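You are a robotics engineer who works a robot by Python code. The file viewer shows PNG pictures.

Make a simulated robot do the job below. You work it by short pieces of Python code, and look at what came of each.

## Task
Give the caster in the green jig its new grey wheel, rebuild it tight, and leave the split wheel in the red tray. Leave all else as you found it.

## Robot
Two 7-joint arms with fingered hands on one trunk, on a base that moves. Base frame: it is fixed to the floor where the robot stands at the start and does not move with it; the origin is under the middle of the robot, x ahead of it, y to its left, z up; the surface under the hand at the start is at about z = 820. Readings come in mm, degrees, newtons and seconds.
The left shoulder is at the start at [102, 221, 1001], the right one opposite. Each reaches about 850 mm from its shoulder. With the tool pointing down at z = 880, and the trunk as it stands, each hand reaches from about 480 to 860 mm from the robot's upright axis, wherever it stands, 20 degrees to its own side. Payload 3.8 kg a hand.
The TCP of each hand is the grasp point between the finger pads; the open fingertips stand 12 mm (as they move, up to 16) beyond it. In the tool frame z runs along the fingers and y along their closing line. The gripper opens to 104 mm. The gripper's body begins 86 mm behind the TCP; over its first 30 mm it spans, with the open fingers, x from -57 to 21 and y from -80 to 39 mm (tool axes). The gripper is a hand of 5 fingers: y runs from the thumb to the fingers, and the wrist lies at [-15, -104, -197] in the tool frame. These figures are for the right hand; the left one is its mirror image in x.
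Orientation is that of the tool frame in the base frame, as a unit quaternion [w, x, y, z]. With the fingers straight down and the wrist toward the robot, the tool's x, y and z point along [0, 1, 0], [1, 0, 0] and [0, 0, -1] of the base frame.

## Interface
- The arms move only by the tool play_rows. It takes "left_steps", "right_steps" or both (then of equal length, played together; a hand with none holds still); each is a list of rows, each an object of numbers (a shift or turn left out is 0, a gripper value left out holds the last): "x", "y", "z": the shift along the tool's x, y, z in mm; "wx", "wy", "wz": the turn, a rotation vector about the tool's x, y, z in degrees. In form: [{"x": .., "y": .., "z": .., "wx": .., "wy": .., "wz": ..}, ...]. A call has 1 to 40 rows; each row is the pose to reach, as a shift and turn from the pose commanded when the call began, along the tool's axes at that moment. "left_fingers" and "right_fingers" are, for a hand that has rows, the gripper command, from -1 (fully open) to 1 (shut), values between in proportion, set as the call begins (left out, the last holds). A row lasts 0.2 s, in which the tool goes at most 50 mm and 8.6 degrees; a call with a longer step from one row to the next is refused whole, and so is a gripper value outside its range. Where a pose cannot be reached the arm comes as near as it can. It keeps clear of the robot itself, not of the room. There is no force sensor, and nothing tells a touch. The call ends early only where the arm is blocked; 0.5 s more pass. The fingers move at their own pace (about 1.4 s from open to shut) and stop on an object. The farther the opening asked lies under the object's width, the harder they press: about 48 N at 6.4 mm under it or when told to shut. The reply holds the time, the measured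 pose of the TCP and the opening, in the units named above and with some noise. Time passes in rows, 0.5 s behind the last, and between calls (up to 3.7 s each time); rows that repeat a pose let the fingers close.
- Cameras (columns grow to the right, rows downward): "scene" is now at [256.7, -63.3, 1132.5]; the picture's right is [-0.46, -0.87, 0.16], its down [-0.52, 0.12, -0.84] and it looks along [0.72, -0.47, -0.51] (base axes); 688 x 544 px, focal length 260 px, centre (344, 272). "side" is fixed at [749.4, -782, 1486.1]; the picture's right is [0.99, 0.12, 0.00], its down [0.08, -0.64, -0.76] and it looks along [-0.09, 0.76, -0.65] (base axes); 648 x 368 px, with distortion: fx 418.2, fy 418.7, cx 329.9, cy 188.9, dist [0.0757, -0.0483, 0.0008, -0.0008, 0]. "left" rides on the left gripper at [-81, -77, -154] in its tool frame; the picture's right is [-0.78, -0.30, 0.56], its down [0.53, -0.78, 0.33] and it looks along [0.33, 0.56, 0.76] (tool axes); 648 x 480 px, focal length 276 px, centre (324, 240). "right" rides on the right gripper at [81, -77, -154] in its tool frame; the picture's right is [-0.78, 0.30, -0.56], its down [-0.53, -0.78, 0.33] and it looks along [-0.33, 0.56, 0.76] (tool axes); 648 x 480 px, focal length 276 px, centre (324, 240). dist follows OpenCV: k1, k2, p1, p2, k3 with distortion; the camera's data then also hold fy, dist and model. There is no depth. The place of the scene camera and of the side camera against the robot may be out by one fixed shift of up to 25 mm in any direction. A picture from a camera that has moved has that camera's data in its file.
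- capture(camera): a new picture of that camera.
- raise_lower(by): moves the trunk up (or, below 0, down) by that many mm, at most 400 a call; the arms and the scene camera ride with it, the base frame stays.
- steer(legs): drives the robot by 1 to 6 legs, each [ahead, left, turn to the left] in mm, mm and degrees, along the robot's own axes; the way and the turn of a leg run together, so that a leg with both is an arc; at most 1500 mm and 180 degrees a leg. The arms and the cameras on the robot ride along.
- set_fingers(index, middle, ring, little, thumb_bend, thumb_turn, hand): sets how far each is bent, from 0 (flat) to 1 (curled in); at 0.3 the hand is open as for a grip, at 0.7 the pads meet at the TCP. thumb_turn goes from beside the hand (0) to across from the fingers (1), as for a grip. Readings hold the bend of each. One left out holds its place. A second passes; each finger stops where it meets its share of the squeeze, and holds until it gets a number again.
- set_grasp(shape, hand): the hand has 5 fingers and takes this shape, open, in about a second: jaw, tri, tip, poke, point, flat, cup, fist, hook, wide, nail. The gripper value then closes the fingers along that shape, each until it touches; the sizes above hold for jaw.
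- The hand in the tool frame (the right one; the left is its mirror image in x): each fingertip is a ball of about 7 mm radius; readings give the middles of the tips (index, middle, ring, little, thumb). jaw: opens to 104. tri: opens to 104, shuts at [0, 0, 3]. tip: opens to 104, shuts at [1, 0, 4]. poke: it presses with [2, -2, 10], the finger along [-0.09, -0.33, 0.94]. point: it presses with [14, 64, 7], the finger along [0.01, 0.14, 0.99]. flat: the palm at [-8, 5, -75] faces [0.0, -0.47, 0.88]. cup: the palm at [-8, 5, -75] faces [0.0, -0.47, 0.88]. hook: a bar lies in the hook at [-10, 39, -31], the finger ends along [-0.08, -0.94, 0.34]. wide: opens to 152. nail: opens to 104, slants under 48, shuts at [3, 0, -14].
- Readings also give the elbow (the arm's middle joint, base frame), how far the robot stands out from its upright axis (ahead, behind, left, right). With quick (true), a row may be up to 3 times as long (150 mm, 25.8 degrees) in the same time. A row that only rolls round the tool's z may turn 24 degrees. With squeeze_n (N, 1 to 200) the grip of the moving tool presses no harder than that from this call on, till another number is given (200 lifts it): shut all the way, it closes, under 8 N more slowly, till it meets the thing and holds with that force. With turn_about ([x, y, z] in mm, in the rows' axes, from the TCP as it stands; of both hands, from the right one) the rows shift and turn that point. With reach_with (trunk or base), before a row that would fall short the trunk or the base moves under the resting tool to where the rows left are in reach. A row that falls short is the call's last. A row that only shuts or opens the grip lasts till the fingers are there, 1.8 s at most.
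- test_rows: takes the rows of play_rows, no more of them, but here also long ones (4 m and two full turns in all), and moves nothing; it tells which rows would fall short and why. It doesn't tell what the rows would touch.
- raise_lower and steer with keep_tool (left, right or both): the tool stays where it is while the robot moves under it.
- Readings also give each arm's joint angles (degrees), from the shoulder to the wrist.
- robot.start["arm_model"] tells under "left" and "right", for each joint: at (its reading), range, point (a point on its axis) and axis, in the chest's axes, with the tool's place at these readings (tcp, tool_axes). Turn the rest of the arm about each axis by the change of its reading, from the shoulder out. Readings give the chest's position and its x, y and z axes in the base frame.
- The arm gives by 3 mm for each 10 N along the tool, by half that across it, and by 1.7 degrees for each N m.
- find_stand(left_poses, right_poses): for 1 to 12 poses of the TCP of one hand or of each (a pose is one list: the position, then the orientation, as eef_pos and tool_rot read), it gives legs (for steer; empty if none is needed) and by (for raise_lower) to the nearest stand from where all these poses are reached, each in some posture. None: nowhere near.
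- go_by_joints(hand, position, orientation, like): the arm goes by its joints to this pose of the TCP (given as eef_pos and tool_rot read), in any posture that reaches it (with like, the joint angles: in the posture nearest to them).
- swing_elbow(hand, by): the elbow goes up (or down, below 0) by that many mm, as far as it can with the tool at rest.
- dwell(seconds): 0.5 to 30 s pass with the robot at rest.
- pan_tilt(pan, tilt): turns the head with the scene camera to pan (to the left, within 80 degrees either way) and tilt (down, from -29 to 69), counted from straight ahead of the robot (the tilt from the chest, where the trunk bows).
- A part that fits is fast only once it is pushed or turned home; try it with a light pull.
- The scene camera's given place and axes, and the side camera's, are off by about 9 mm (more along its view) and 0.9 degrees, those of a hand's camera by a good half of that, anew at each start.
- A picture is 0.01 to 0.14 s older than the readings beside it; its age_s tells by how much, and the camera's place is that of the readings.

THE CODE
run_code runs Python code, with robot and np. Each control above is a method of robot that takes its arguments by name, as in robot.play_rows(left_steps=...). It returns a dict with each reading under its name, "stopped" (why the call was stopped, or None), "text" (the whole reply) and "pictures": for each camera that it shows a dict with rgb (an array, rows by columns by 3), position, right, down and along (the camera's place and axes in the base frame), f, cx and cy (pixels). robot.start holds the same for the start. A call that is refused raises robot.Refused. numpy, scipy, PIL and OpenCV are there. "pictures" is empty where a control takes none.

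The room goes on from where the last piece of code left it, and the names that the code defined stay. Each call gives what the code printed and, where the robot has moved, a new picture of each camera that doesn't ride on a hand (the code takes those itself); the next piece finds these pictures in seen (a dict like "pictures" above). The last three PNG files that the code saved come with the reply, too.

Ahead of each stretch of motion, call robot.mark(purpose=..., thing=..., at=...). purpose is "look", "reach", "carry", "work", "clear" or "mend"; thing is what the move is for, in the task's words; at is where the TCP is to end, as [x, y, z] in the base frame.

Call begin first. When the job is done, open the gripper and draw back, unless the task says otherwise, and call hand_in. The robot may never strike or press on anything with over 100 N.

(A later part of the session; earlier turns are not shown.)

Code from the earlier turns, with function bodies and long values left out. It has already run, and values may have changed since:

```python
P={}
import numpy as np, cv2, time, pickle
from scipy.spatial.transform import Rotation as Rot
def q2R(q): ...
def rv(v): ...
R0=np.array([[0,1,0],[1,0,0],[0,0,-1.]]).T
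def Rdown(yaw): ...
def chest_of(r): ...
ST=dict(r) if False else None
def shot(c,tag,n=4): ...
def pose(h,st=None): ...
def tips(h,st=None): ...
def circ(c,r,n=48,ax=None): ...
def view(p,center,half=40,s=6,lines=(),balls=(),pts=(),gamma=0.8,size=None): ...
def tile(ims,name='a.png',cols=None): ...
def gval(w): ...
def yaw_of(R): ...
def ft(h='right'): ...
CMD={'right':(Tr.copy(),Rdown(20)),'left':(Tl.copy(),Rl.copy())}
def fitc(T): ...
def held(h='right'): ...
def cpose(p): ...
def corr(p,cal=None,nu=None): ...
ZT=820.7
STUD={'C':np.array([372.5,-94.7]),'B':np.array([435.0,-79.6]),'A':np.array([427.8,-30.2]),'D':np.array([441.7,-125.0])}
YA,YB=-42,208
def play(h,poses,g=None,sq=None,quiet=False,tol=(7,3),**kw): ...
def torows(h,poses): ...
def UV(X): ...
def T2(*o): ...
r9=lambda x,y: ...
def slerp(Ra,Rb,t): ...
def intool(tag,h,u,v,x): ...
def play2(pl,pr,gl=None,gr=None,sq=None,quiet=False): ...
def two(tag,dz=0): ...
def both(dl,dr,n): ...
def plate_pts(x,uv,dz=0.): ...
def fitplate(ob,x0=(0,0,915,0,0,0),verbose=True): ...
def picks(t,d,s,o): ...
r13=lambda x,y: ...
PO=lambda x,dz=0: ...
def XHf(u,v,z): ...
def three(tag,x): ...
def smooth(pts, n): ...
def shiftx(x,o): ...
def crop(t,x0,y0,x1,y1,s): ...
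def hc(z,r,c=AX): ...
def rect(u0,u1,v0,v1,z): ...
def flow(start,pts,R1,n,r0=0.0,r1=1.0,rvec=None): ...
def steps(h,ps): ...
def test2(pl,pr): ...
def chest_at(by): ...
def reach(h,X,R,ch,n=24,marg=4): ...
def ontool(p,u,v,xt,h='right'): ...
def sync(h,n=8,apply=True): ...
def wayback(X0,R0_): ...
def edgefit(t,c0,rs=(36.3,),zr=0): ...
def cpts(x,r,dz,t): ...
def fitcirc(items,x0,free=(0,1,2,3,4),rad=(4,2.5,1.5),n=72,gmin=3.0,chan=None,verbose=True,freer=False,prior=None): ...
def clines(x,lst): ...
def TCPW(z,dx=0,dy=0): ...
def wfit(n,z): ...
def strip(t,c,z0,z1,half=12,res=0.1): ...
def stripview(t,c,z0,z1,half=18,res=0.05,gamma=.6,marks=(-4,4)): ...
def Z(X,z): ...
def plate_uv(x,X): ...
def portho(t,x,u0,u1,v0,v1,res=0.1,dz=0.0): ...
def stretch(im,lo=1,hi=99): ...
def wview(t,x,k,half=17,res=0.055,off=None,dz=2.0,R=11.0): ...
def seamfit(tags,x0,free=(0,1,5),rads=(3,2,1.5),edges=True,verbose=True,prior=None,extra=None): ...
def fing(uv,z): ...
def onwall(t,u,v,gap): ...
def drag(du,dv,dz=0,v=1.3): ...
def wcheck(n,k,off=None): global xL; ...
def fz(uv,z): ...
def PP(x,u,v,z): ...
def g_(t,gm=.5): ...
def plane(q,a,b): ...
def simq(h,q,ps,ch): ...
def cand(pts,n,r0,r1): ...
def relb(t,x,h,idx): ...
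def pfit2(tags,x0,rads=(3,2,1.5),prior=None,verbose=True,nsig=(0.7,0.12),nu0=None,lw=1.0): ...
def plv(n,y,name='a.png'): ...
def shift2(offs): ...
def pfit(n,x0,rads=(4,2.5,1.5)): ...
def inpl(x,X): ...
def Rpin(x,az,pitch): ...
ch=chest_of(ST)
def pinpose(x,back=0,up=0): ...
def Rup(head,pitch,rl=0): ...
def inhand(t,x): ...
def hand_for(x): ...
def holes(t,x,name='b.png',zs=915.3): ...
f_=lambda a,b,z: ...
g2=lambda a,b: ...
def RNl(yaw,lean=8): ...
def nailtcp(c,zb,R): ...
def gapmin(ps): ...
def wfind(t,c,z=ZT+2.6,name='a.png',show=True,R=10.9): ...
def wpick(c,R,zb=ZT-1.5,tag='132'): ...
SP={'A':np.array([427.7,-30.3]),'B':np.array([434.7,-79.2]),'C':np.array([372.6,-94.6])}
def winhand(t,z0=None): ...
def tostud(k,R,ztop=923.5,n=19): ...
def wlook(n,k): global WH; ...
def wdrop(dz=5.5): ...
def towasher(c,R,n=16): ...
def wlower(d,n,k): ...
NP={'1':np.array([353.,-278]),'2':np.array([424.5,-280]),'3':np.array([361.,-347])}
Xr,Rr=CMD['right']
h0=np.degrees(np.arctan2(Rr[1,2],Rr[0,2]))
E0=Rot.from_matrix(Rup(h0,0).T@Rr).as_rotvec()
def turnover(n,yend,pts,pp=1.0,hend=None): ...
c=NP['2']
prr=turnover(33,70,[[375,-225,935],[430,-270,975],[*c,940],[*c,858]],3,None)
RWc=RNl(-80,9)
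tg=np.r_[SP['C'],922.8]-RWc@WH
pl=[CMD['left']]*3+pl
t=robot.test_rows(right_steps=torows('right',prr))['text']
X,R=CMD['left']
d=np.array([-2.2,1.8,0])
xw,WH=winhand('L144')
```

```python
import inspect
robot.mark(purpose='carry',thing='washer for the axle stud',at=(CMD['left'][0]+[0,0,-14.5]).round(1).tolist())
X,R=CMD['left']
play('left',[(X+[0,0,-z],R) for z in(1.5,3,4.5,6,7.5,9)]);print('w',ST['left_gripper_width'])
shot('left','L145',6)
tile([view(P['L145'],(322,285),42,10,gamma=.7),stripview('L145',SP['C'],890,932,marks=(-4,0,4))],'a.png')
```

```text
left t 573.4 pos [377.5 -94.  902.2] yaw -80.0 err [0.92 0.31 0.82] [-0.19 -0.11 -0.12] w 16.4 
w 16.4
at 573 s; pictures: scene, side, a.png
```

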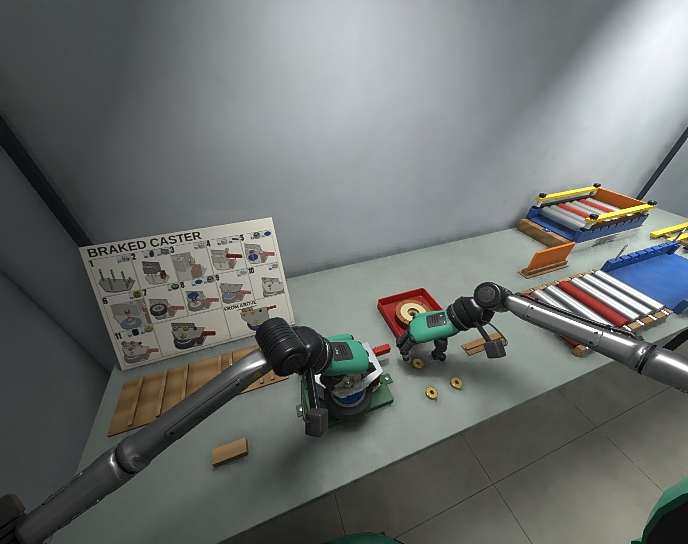

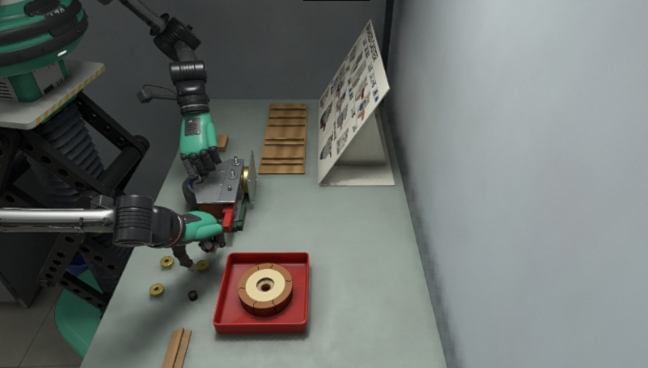

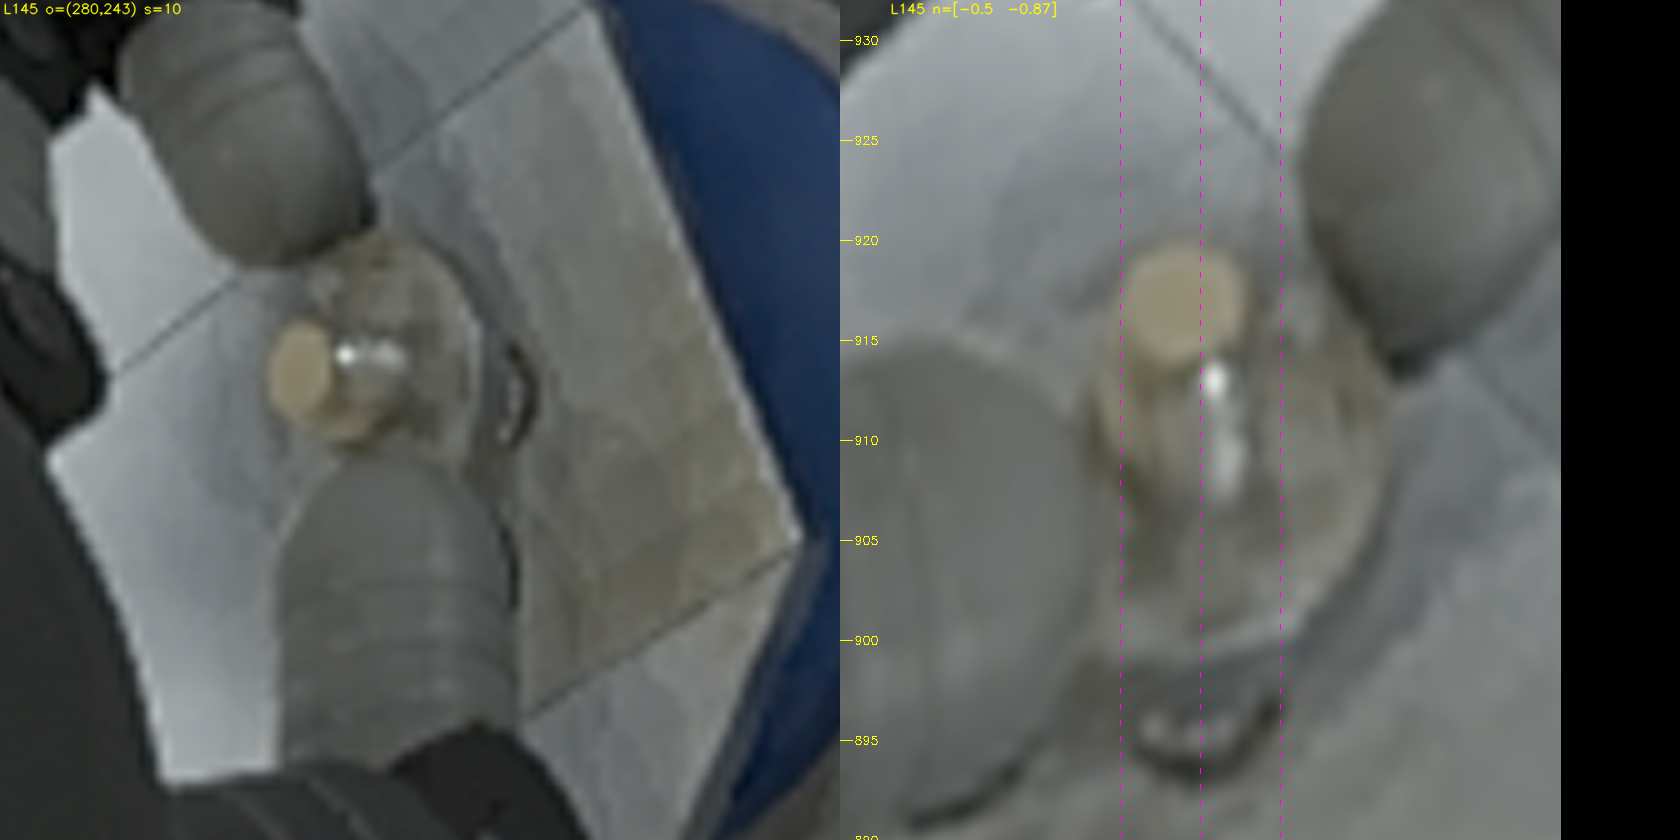

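```python
print(tips('left')[[0,1,4]])
wdrop(6)
shot('left','L146',6)
tile([view(P['L146'],[372.6,-94.6,902],42,10,gamma=.7),stripview('L146',SP['C'],885,927,marks=(-4,0,4))],'a.png')
print(CMD['left'],ST['left_joint angles'],ST['left_elbow'] if 'left_elbow' in ST else ST.keys())
```

```text
[[ 375.29 -109.46  915.36]
 [ 374.95  -90.88  960.2 ]
 [ 368.87  -78.7   916.09]]
(array([376.58, -94.31, 916.38]), array([[ 0.97,  0.17,  0.15],
       [ 0.17, -0.98,  0.03],
       [ 0.16, -0.  , -0.99]])) [36.3, 19.3, -60.2, 106.7, -137.8, 67.3, 162.6] [189.9, 295.0, 1047.1]
at 577 s; pictures: scene, side, a.png
```

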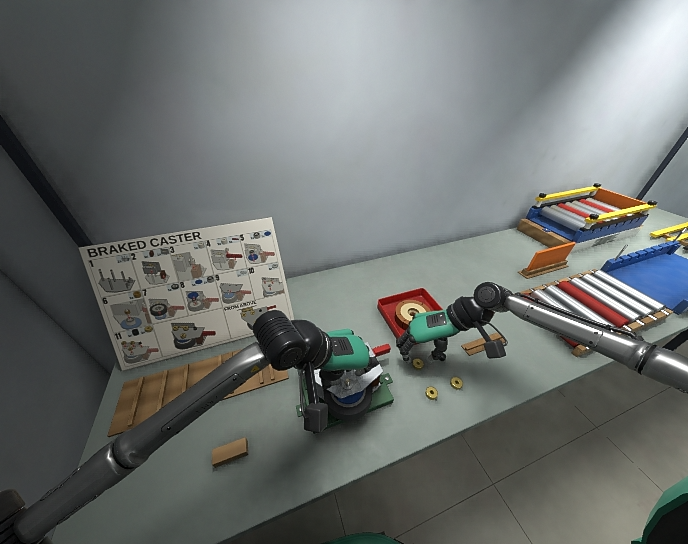

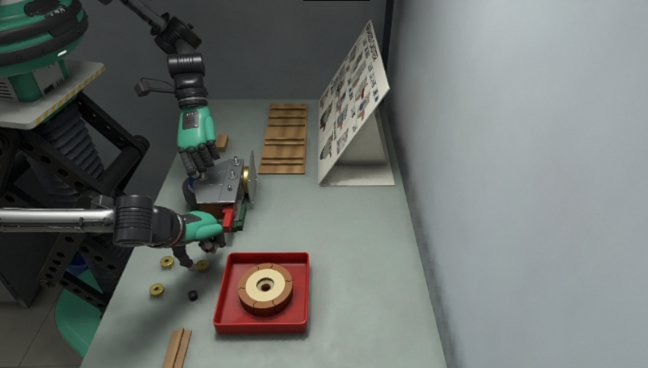

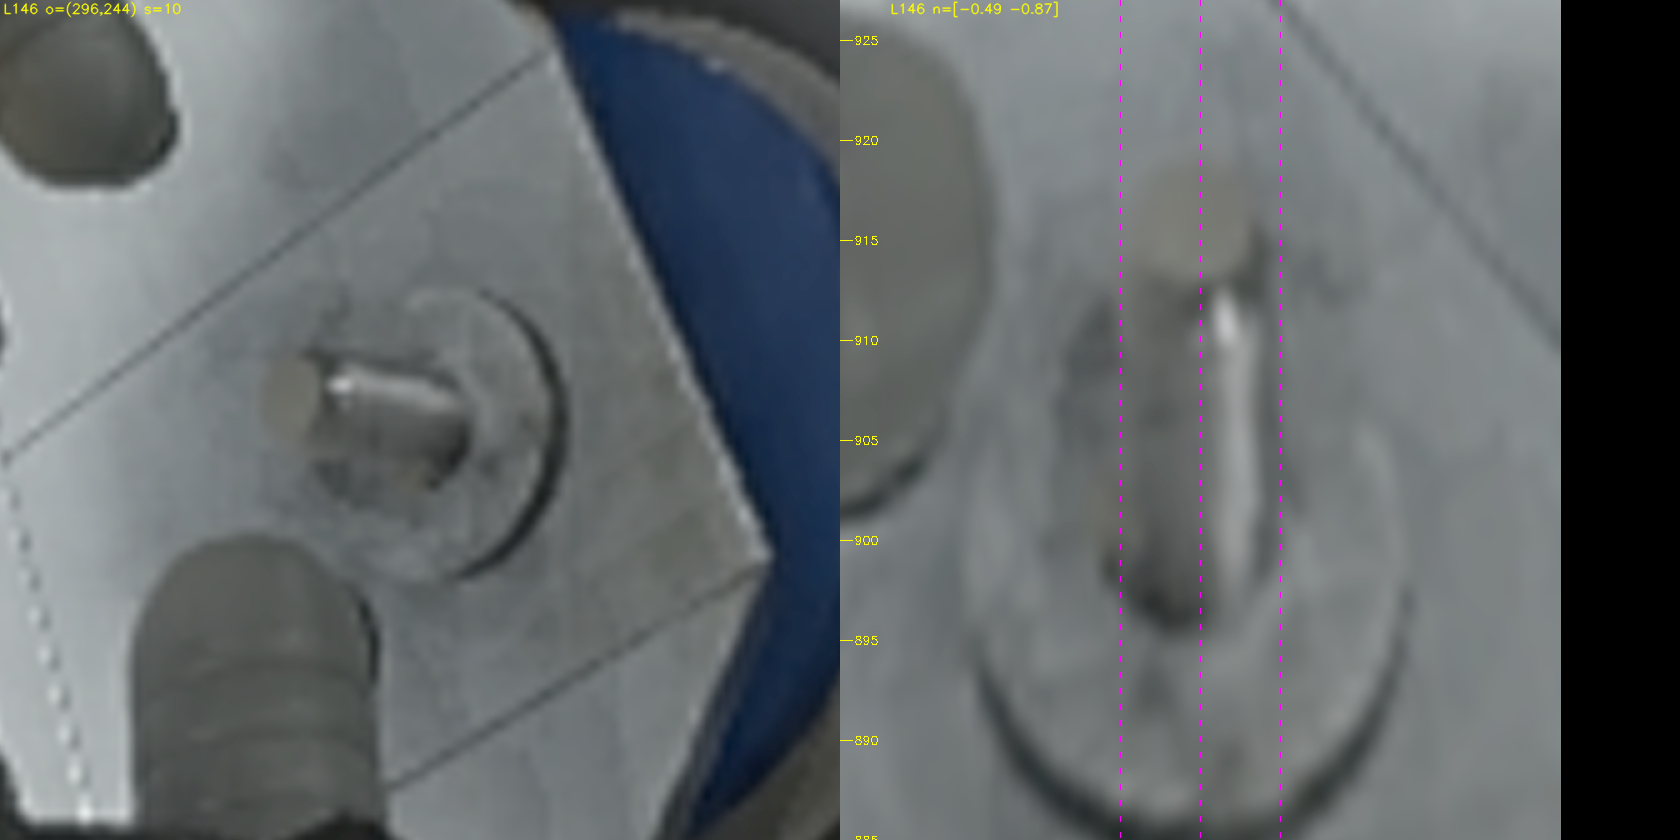

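```python
print([k for k in P.keys()][:200])
for t in ['A0L','B0L','C0L','A3L','C3L']:
    if t in P:
        s=P[t]['st'];print(t,pose('left',s)[0],s['left_joint angles'],s['left_elbow'],chest_of(s)[0] if isinstance(chest_of(s),tuple) else chest_of(s), corr(P[t])['position'],s['right_joint angles'])
print(chest_of(ST))
```

```text
['scene', 'side', 'left', 'right', 'scene_sheet', 'S2', 'S3', 'L1', 'R1', 'L2', 'R2', 'R2b', 'L2b', 'S0', 'S1', 'L0', 'SD', 'R0', 'R3', 'L3', 'R4', 'L4', 'R5', 'L5', 'SD5', 'S5', 'R6', 'L6', 'R7', 'L7', 'SD7', 'R8', 'L8', 'R9', 'L9', 'S9', 'R10', 'L10', 'R11', 'SD11', 'S11', 'R12', 'R13', 'SD13', 'S13', 'R14', 'L14', 'R15', 'L15', 'R16', 'L16', 'R17', 'L17', 'R18', 'L18', 'R19', 'L19', 'R20', 'L20', 'uL', 'uR', 'R21', 'L21', 'L22', 'L23', 'R23', 'L24', 'R24', 'L25', 'R25', 'L26', 'R26', 'pk1', 'parkC', 'apB', 'apLB', 'B0L', 'B0R', 'B1L', 'B1R', 'B2L', 'B2R', 'B3L', 'B3R', 'B4L', 'B4R', 'B5L', 'B5R', 'liftB', 'parkB', 'apA', 'apLA', 'A0L', 'A0R', 'A1L', 'A1R', 'A2L', 'A2R', 'A3L', 'A3R', 'A4L', 'A4R', 'A5L', 'A5R', 'liftA', 'parkA', 'L30', 'S30', 'SD30', 'L31', 'R31', 'S31', 'SD31', 'L32', 'R32', 'SD32', 'L33', 'R33', 'SD33', 'L34', 'R34', 'SD34', 'L35', 'R35', 'L36', 'R36', 'L37', 'R37', 'L38', 'L39', 'R39', 'L40', 'R40', 'SD40', 'S40', 'L41', 'R41', 'L42', 'R42', 'L43', 'R43', 'SD43', 'S43', 'R44', 'L44', 'R45', 'L45', 'R46', 'L46', 'SD46', 'S46', 'R47', 'L47', 'S47', 'SD47', 'R48', 'L48', 'S48', 'SD48', 'R49', 'L49', 'S49', 'SD49', 'R50', 'L50', 'S50', 'SD50', 'R51', 'L51', 'R52', 'L52', 'S52', 'SD52', 'R53', 'L53', 'S53', 'SD53', 'R54', 'L54', 'SD54', 'R55', 'L55', 'SD55', 'R56', 'L56', 'SD56', 'S56', 'R57', 'S57', 'R58', 'L58', 'S58', 'R59', 'L59', 'S59', 'SD59', 'R60', 'L60', 'S60', 'SD60']
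A0L [456.9 111.9 904.3] [3.2, 38.9, -20.3, 99.6, 91.2, -35.1, -11.6] [52.6, 398.0, 1042.9] [ -20.2   -0.9 1278.9] [ 348.43  196.84 1049.79] [83.1, 0.5, -109.0, 53.2, 110.2, -103.6, -155.8]
B0L [454.9 112.6 904.9] [3.1, 38.5, -19.9, 99.5, 90.9, -35.4, -11.6] [49.8, 397.4, 1042.9] [ -21.4    1.  1279.2] [ 346.83  197.73 1049.45] [84.5, 8.8, -110.0, 60.2, 108.9, -102.5, -157.9]
A3L [454.  112.3 904.9] [3.3, 39.0, -20.4, 99.5, 91.4, -34.9, -11.7] [52.0, 397.9, 1046.8] [ -21.5   -0.2 1278.6] [ 345.78  196.89 1050.13] [82.8, 1.4, -107.8, 54.3, 109.0, -103.8, -155.4]
(array([ -19.6,   -0.1, 1277.1]), array([[ 1.  ,  0.  ,  0.03],
       [ 0.  ,  1.  , -0.  ],
       [-0.03,  0.  ,  1.  ]]))
at 577 s; pictures: none, as the robot has not moved
```

```python
print([j['range'] for j in robot.start['arm_model']['left']['joints']] if 'joints' in robot.start['arm_model']['left'] else robot.start['arm_model']['left'])
Ro=rv([-48,-8,-18])@R0
X,R=CMD['left']
print(np.degrees(Rot.from_matrix(Ro@R.T).as_rotvec()))
pl=flow(CMD['left'],[X+[0,5,40],[420,40,965],[455,112,905]],Ro,16,0.1,1.0)
print(steps('left',pl),gapmin(pl))
o=simq('left',ST['left_joint angles'],pl,chest_of(ST))
for a in o[::3]:print(a)
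test2(pl,None)
tile([view(P['A0L'],[427,-60,905],120,4),view(P['apLA'],[427,-30,915],40,12,gamma=.6)],'a.png')
```

```text
{'at': [115.43, 11.07, -61.17, 101.77, 62.36, -115.17, 76.68], 'range': [[-66.0, 170.0], [-23.0, 147.0], [-147.0, 147.0], [2.0, 144.0], [-164.0, 164.0], [-115.0, 115.0], [-172.0, 172.0]], 'point': [[39.7, 152.2, 0.2], [39.7, 221.2, 0.2], [117.3, 238.0, 37.1], [296.8, 251.9, 138.3], [297.5, 159.8, 196.7], [245.1, -36.6, 288.4], [290.6, -36.6, 257.6]], 'axis': [[0.0, -1.0, 0.0001], [-0.4297, 0.0001, 0.903], [-0.8862, -0.1921, -0.4216], [0.46, -0.4734, -0.7512], [0.235, 0.8808, -0.4111], [-0.5452, -0.2308, -0.8059], [-0.8283, -0.0003, 0.5603]], 'slides': [False, False, False, False, False, False, False], 'tcp': [407.8, -51.6, 135.7], 'tool_axes': [[-0.0005, 1.0, -0.0001], [0.946, 0.0005, 0.3242], [0.3242, 0.0, -0.946]]}
[-49.68  32.68  54.31]
(np.float64(29.1), np.float64(7.2)) (137, np.float64(0.0), array([  0.,  32., -13., 100., -95.,  42., 168.]))
(array([  36.,   19.,  -60.,  106., -138.,   68.,  163.]), array([ 194.,  292., 1050.]), np.float64(0.0))
(array([  34.,   22.,  -55.,  110., -135.,   66.,  168.]), array([ 182.,  308., 1047.]), np.float64(0.0))
(array([  23.,   29.,  -38.,  115., -126.,   63.,  169.]), array([ 137.,  345., 1037.]), np.float64(0.0))
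(array([  12.,   35.,  -24.,  110., -110.,   53.,  167.]), array([  89.,  380., 1039.]), np.float64(0.0))
(array([  5.,  34., -17., 102., -99.,  46., 165.]), array([  60.,  378., 1031.]), np.float64(0.0))
(array([  0.,  32., -13., 100., -95.,  42., 168.]), array([  42.,  369., 1024.]), np.float64(0.0))
every row is in reach
left fingertips at the last pose, as now bent (base frame): [[475.0, 116.0, 921.0], [455.0, 153.0, 931.0], [457.0, 170.0, 922.0], [460.0, 182.0, 919.0], [433.0, 127.0, 911.0]]
at 577 s; pictures: scene, side, a.png
```

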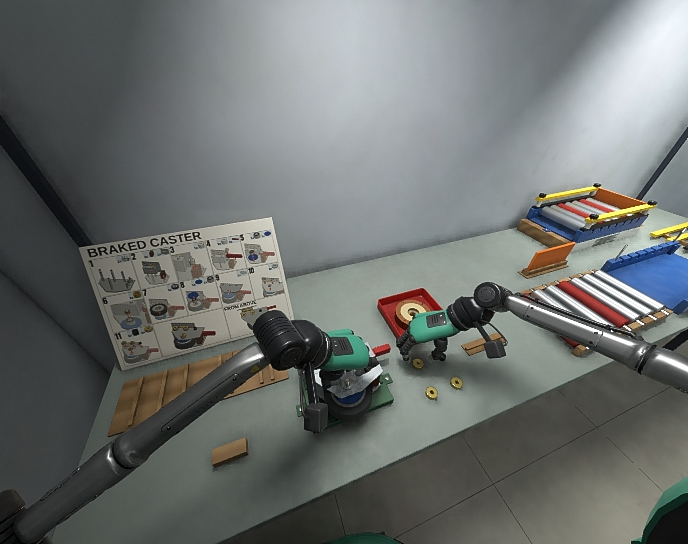

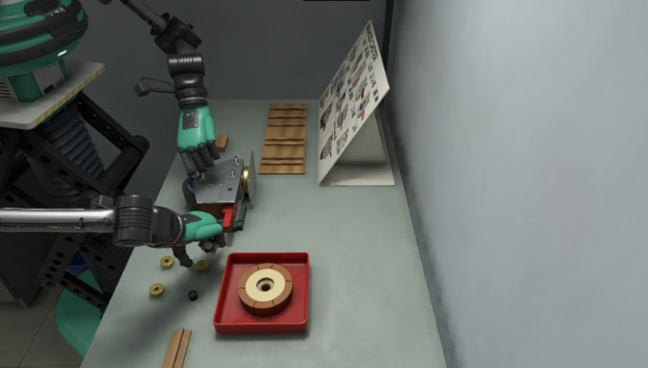

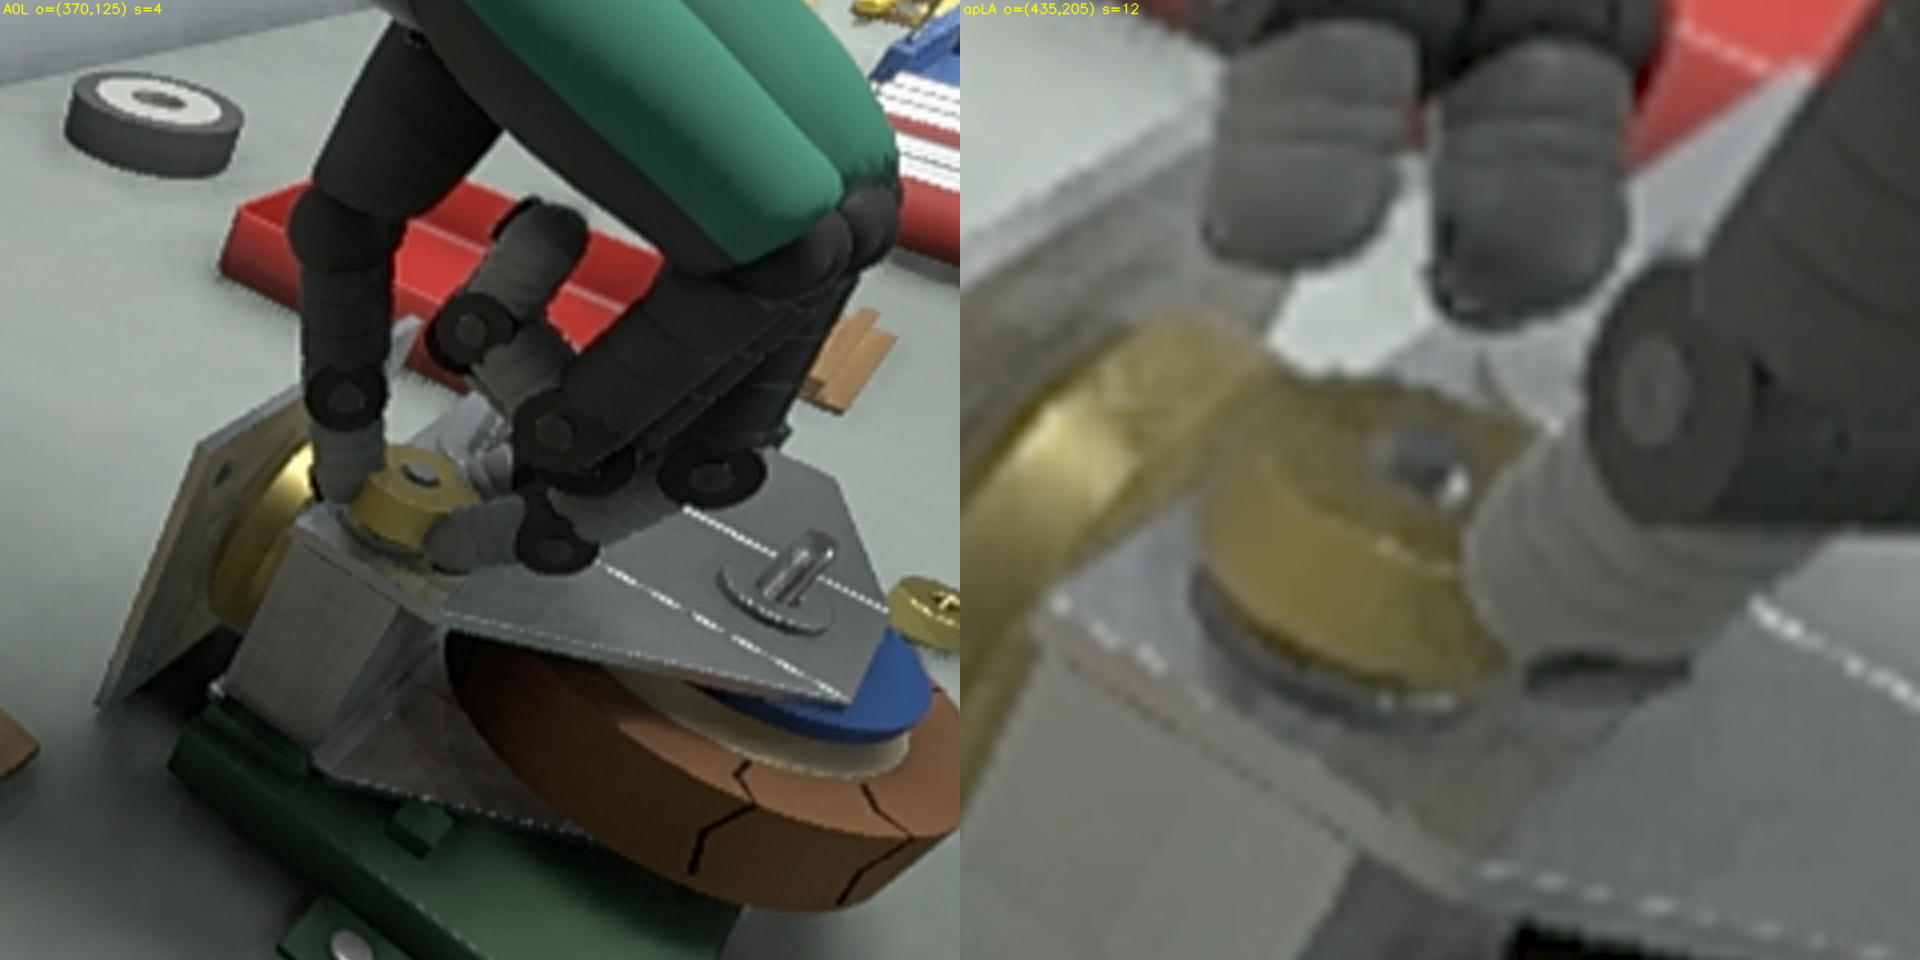

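```python
import os
print([f for f in os.listdir('.') if f.endswith('png')][:50])
print([k for k in P.keys()][200:])
p=P['scene_sheet'];from PIL import Image
Image.fromarray(np.clip(p['rgb'],0,255).astype(np.uint8)).resize((1376,1088),Image.LANCZOS).save('a.png')
```

```text
['scene_c.png', 'a.png', 'c.png', 's.png', 'left.png', 'b.png', 'right.png']
['R61', 'R62', 'L62', 'S62', 'SD62', 'R63', 'L63', 'S63', 'SD63', 'R64', 'L64', 'S64', 'SD64', 'R65', 'S65', 'SD65', 'R66', 'S66', 'SD66', 'L66', 'R67a', 'R67', 'SD67', 'R68', 'SD68', 'S68', 'R69', 'SD69', 'R70', 'SD70', 'R71', 'R72', 'L72', 'S72', 'SD72', 'R73', 'L73', 'S73', 'SD73', 'R74', 'L74', 'S74', 'SD74', 'R75', 'L75', 'S75', 'SD75', 'R76', 'R77', 'L77', 'S77', 'SD77', 'R78', 'L78', 'S78', 'R79', 'R80', 'R81', 'L81', 'S81', 'R82', 'L82', 'S82', 'SD82', 'L83', 'S83', 'L84', 'S84', 'S85', 'SD85', 'R85', 'S86', 'L87', 'S87', 'L88', 'S88', 'L89', 'R89', 'S89', 'SD89', 'L90', 'R90', 'L91', 'R91', 'L92', 'R92', 'L93', 'R93', 'L94', 'R94', 'L95', 'R95', 'S95', 'L96', 'R96', 'L97', 'R97', 'L98', 'R98', 'S98', 'L99', 'R99', 'L100', 'R100', 'S100', 'L101', 'R101', 'L102', 'R102', 'L103', 'R103', 'L104', 'R104', 'L105', 'R105', 'L106', 'R106', 'L107', 'R107', 'L108', 'R108', 'L109', 'R109', 'L110', 'R110', 'L111', 'R111', 'L112', 'R112', 'L113', 'R113', 'L114', 'R114', 'L115', 'R115', 'S116', 'SD116', 'L116', 'R116', 'L117', 'R117', 'L118', 'R118', 'L119', 'R119', 'R120', 'L120', 'S121', 'SD121', 'L121', 'R121', 'R122', 'L122', 'R123', 'L123', 'R124', 'L124', 'R125', 'L125', 'R126', 'L126', 'SD126', 'S126', 'R127', 'L127', 'R128', 'L128', 'R129', 'L129', 'S129', 'SD129', 'R129b', 'R130', 'L130', 'L131', 'L132a', 'L132', 'L133', 'R133', 'L134', 'L135', 'L136', 'L137a', 'L137', 'L138', 'R138', 'L139', 'L140', 'L141', 'L142a', 'L142',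 'S142', 'SD142', 'L143', 'R143', 'L144', 'L145', 'L146']
at 577 s; pictures: a.png
```

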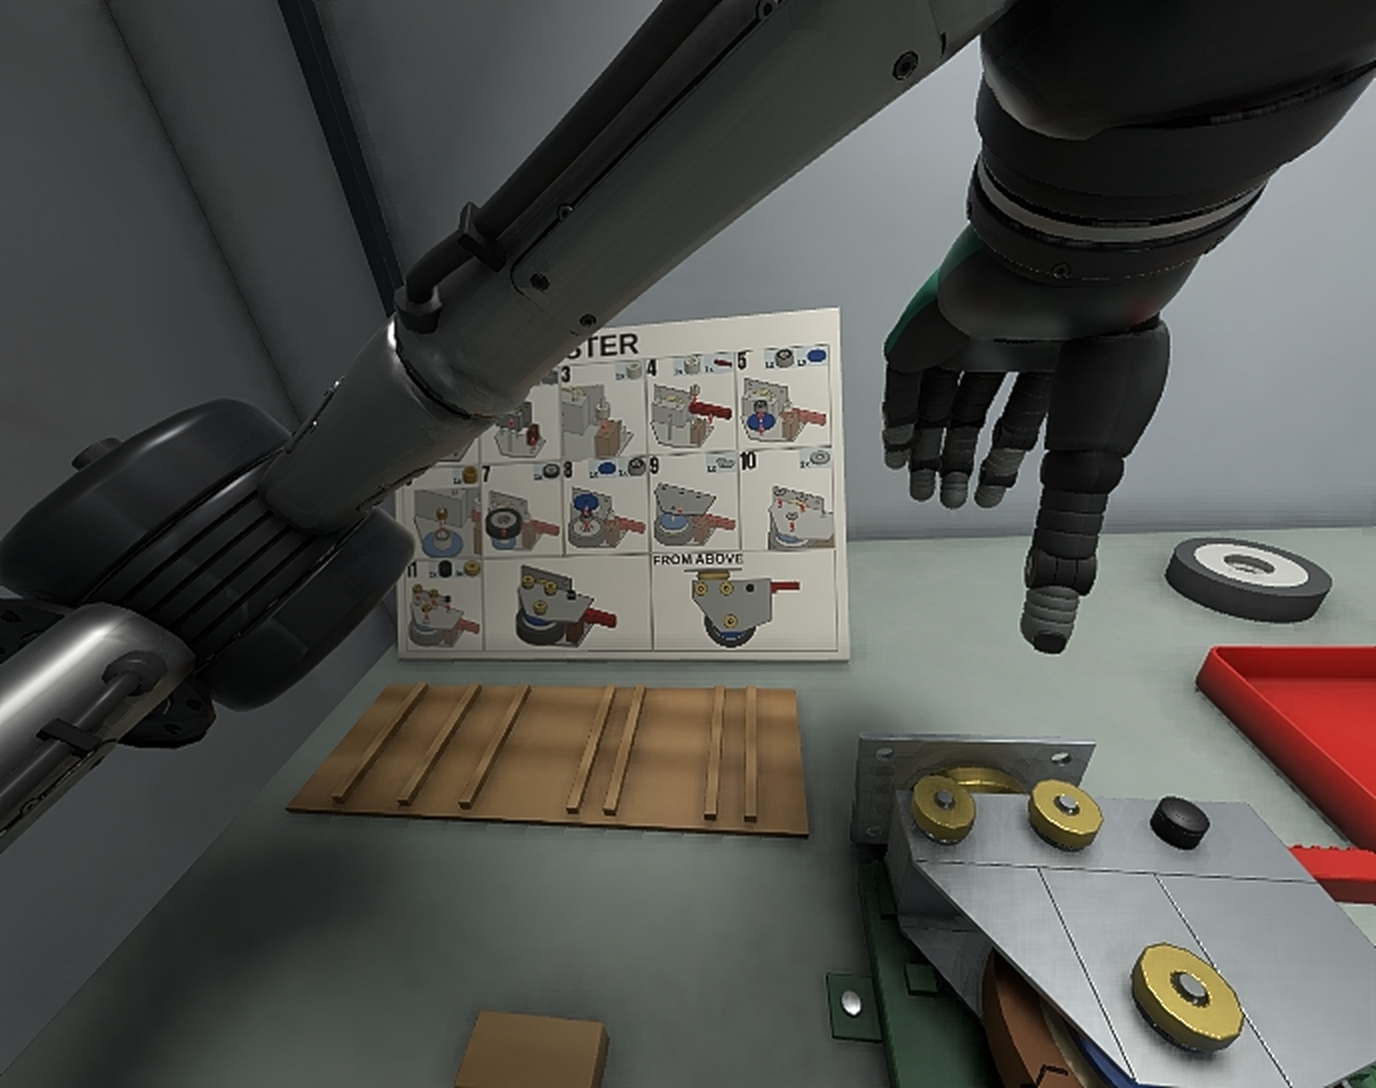

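```python
for t in ['B0R','B1R','B3R','B5R','A0R','A3R','A5R','pk1']:
    s=P[t]['st'];f=np.array(s['right_fingertips'])[[0,1,4]];print(t,fitc(f),s['right_gripper_width'],pose('right',s)[0],f[:,2])
p=shot('right','R147',6)
x=fitcirc([('R147',12.2,0,1,None),('R147',3.6,0,-1)],[424.2,-280.4,ZT+14,0,0],free=(0,1),chan=(.5,.5,-.6));print(x)
print(pose('right')[0],cpose(p)[0],CMD['right'][0],tips('right')[[0,1,4]])
Ln=[circ([x[0],x[1],z],12.4) for z in(ZT+3.3,ZT+14)]
tile([view(p,[424,-280,835],60,8,gamma=.6,lines=Ln)],'a.png')
print(YA,YB)
```

```text
B0R (array([ 0.92, -0.46]), np.float64(16.165386262997774)) 13.0 [433.5 -77.8 912.3] [4.  3.4 3.6]
B1R (array([-1.77,  0.48]), np.float64(16.905332010006454)) 14.4 [435.3 -80.1 913.6] [4.  3.9 1.7]
B3R (array([-0.68,  0.92]), np.float64(16.954769836413792)) 16.0 [435.6 -78.8 914.8] [3.5 2.9 2.7]
B5R (array([-1.2 ,  0.11]), np.float64(16.074941022040548)) 14.2 [435.  -80.6 920.7] [4.5 3.9 2.9]
A0R (array([0.94, 0.7 ]), np.float64(13.626339967088764)) 10.1 [427.3 -28.9 913.8] [4.2 3.8 2.3]
A3R (array([ 0.77, -0.79]), np.float64(16.923121424243266)) 17.0 [426.4 -28.9 916.2] [4.1 3.2 2.9]
A5R (array([-1.23,  0.3 ]), np.float64(16.58398373568328)) 15.3 [429.7 -31.1 920.2] [4.4 4.  1.4]
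pk1 (array([-2.94, -0.69]), np.float64(16.37127550823073)) 14.7 [ 358.9 -345.9  835.9] [3.4 2.9 3.5]
circ [ 423.75 -280.23  834.7     0.      0.      0.  ] n [70, 65] med res 0.42
[ 423.75 -280.23  834.7     0.      0.      0.  ]
[ 425.7 -278.   856.5] [ 425.25 -279.02  856.28] [ 424.5 -280.   858. ] [[ 427.01 -251.18  852.91]
 [ 442.9  -257.54  852.19]
 [ 417.13 -302.2   852.9 ]]
-42 208
at 577 s; pictures: a.png
```

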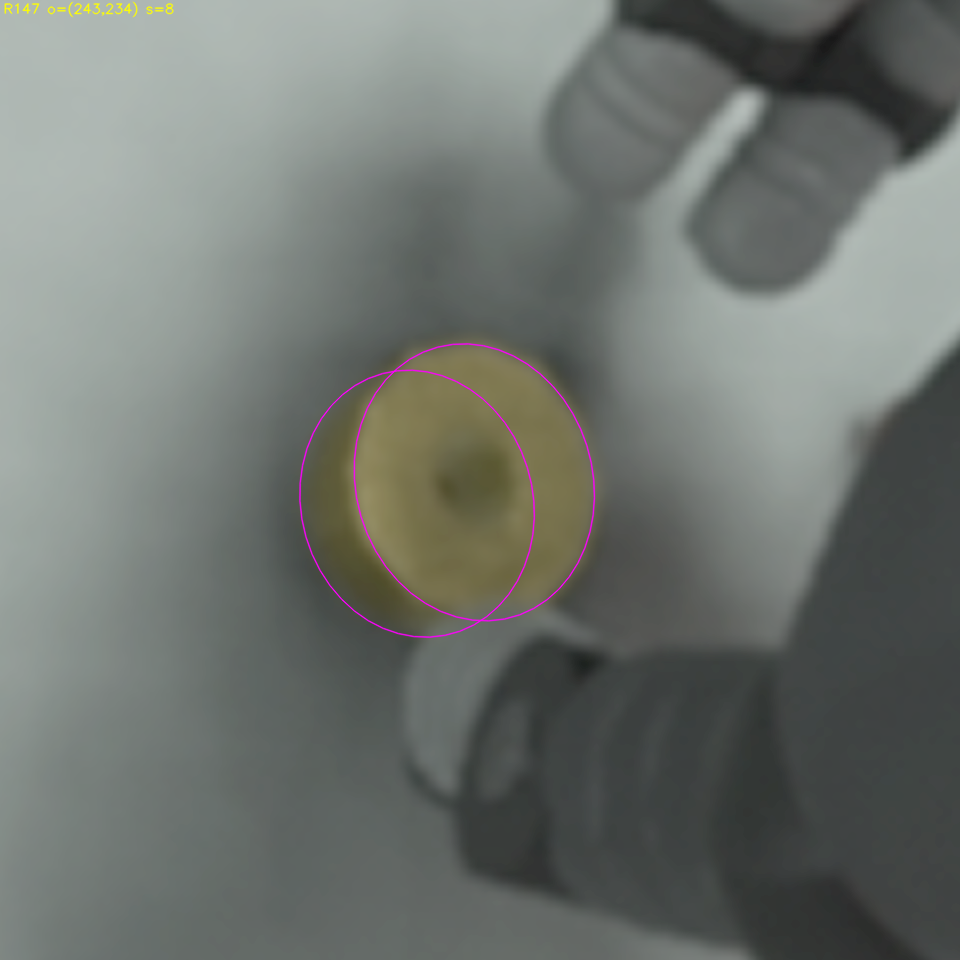

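```python
robot.mark(purpose='reach',thing='brass nut for the middle stud',at=[422.0,-280.2,835])
Xr,Rr=CMD['right']
pr=[CMD['right']]*8+flow(CMD['right'],[[422.2,-280.4,848],[422.0,-280.3,835.2]],None,8)
play2(pl,pr)
p=shot('right','R148',5);q=shot('left','L148',6)
x=fitcirc([('R148',12.2,0,1,None),('R148',3.6,0,-1)],[424.2,-280.4,ZT+14,0,0],free=(0,1),chan=(.5,.5,-.6))
X,R=pose('right');print(R.T@(x[:3]-X),cpose(p)[0],tips('right')[[0,1,4]],ST['left_elbow'])
Ln=[circ([x[0],x[1],z],12.4) for z in(ZT+3.3,ZT+14)]
tile([view(p,[424,-280,835],60,8,gamma=.6,lines=Ln),view(q,[410,-70,905],60,8,gamma=.6,lines=[circ([*SP[k],z],r) for k in 'ABC' for z,r in((915.3,2.9),(900,10.9))])],'a.png')
```

```text
left t 580.5 [455.5 112.6 904.6] err [ 0.5  0.6 -0.4] [0.22 0.03 0.25] w 28.7
right t 580.5 [ 421.3 -279.1  834.9] err [-0.7  1.2 -0.3] [ 0.43 -0.19 -0.15] w 35.5
circ [ 423.38 -280.48  834.7     0.      0.      0.  ] n [60, 59] med res 0.40
[-2.43 -0.58  0.2 ] [ 422.39 -279.32  834.96] [[ 422.62 -252.28  831.31]
 [ 438.5  -258.64  830.61]
 [ 412.74 -303.3   831.29]] [34.5, 330.6, 1004.7]
at 580 s; pictures: scene, side, a.png
```

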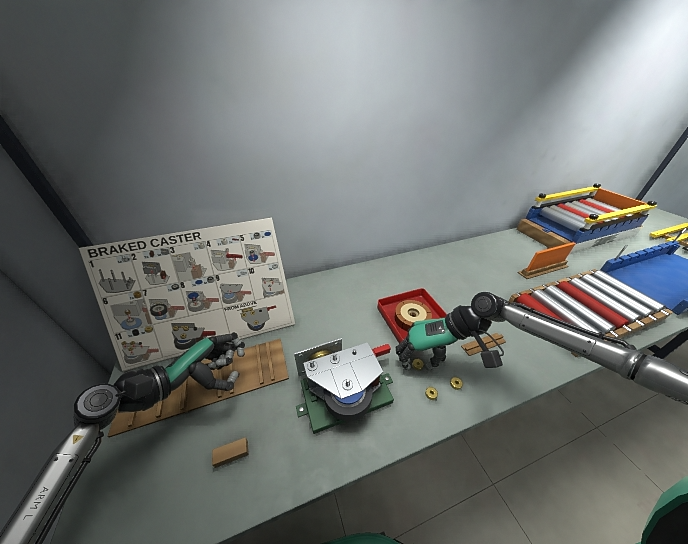

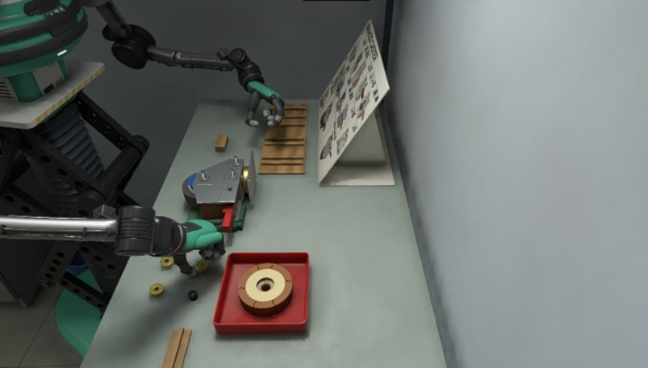

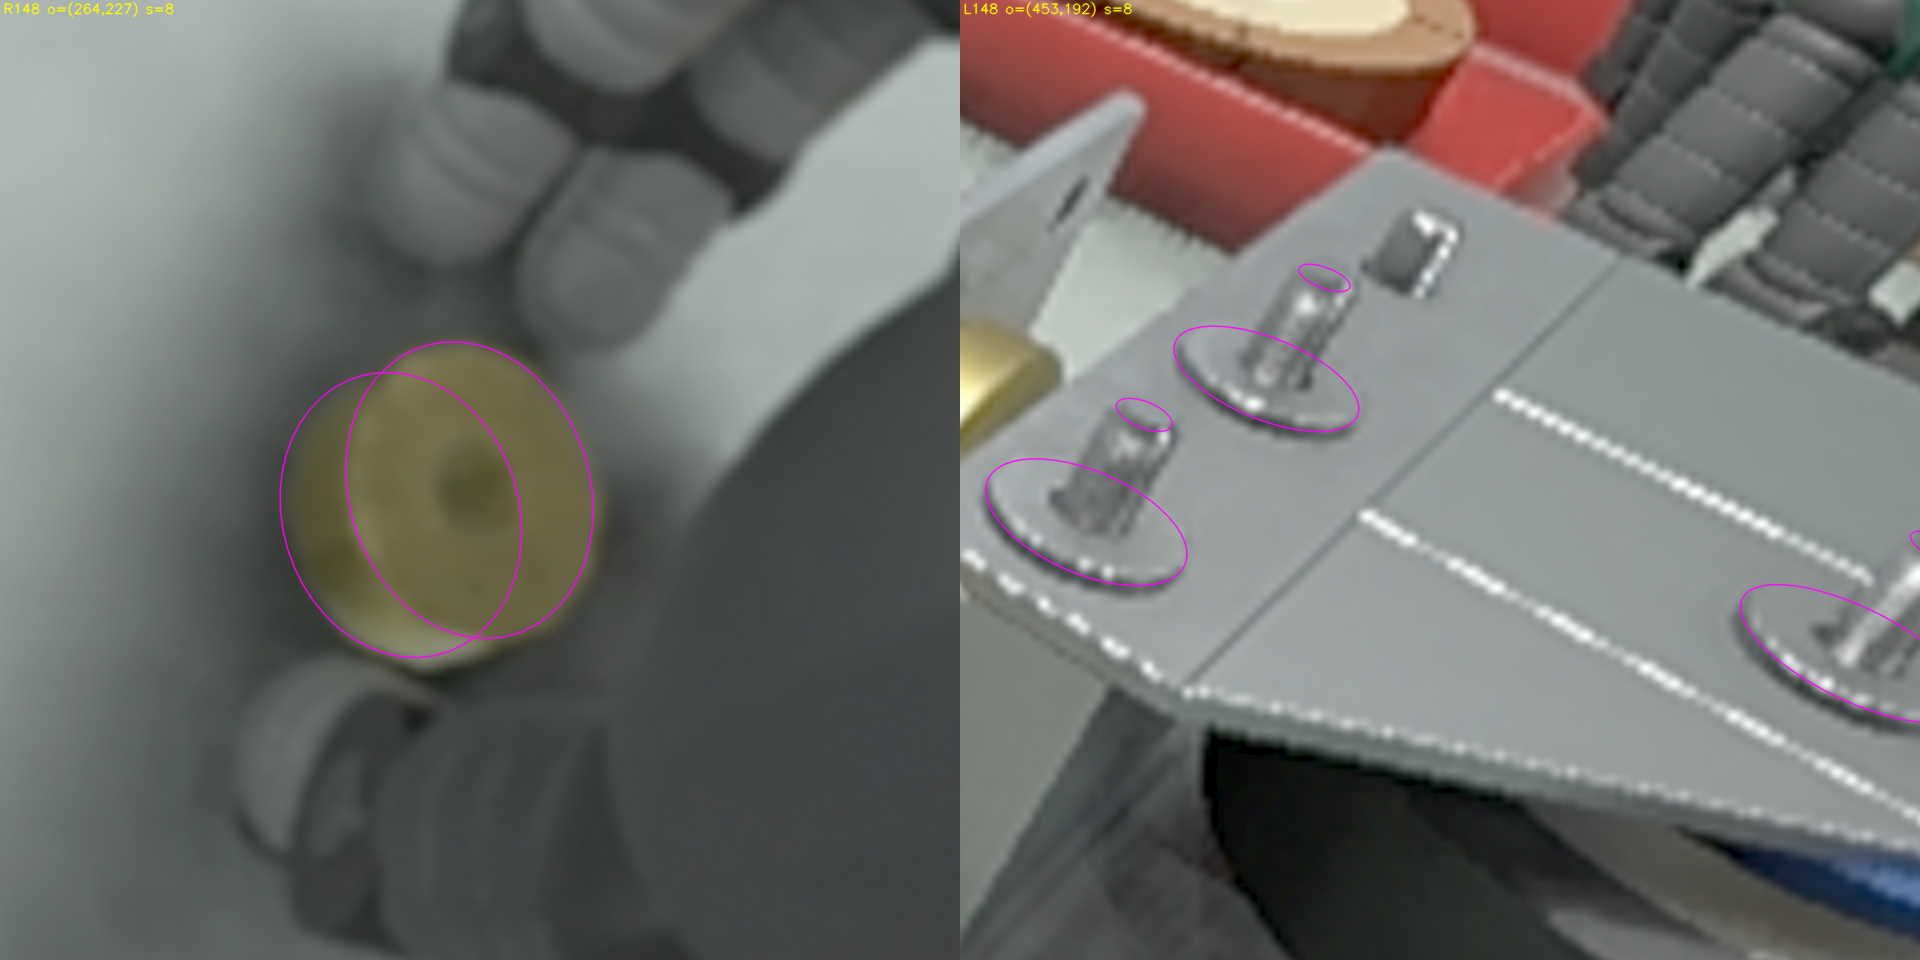

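```python
play('right',[CMD['right']]*3,g=1,sq=14)
held()
p=shot('right','R149',5)
def nutin(t,free=(0,1)):
    X,R=pose('right',P[t]['st']);c=X+R@np.array([-2.4,-0.5,0.3])
    x=fitcirc([(t,12.2,0,1,None),(t,3.6,0,-1)],[*c,0,0],free=free,chan=(.5,.5,-.6))
    cp=cpose(P[t]);print('nut in tool',cp[1].T@(x[:3]-cp[0]));return x
x=nutin('R149')
Ln=[circ([x[0],x[1],x[2]+z],12.4) for z in(-10.7,0)]
tile([view(p,x[:3],60,8,gamma=.6,lines=Ln)],'a.png')
X=CMD['right'][0];c=STUD['B']
pr=flow(CMD['right'],[X+[0,0,60],[X[0]+3,X[1]+30,945],[c[0],-150,955],[c[0],c[1],950],[c[0],c[1],937]],None,24,0.1,0.95,rvec=np.radians([0,0,138.]))
print(steps('right',pr),pr[-1][1]-Rdown(208))
test2(None,pr)
for a in simq('right',ST['right_joint angles'],pr,chest_of(ST))[::4]:print(a)
```

```text
right t 582.2 pos [ 421.4 -279.3  834.5] yaw 69.9 err [-0.6  1.  -0.7] [ 0.45 -0.08 -0.15] w 17.2 
circle [ 424.86 -279.57] r 17.15 in tool [-3.35  0.91] z [830.42 831.12 831.58]
circ [ 425.69 -280.21  834.19    0.      0.      0.  ] n [53, 66] med res 0.30
nut in tool [-3.18  0.4   0.36]
(np.float64(22.2), np.float64(8.8)) [[-0. -0. -0.]
 [ 0.  0. -0.]
 [-0.  0.  0.]]
every row is in reach
right fingertips at the last pose, as now bent (base frame): [[427.0, -92.0, 933.0], [415.0, -79.0, 933.0], [429.0, -54.0, 995.0], [425.0, -44.0, 1001.0], [449.0, -72.0, 934.0]]
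(array([ 24.,  61., -43.,  90.,  97., -53., -66.]), array([ 100., -468., 1139.]), np.float64(0.0))
(array([ 29.,  59., -43.,  88., 100., -65., -77.]), array([ 115., -462., 1138.]), np.float64(0.0))
(array([ 41.,  54., -46.,  84., 100., -87., -91.]), array([ 154., -446., 1144.]), np.float64(0.0))
(array([  54.,   39.,  -54.,   78.,   95., -107., -107.]), array([ 223., -385., 1143.]), np.float64(0.0))
(array([  69.,   24.,  -75.,   69.,   97., -112., -128.]), array([ 279., -313., 1175.]), np.float64(0.0))
(array([  77.,   14.,  -90.,   64.,   98., -112., -147.]), array([ 300., -264., 1202.]), np.float64(0.0))
at 582 s; pictures: scene, side, a.png
```

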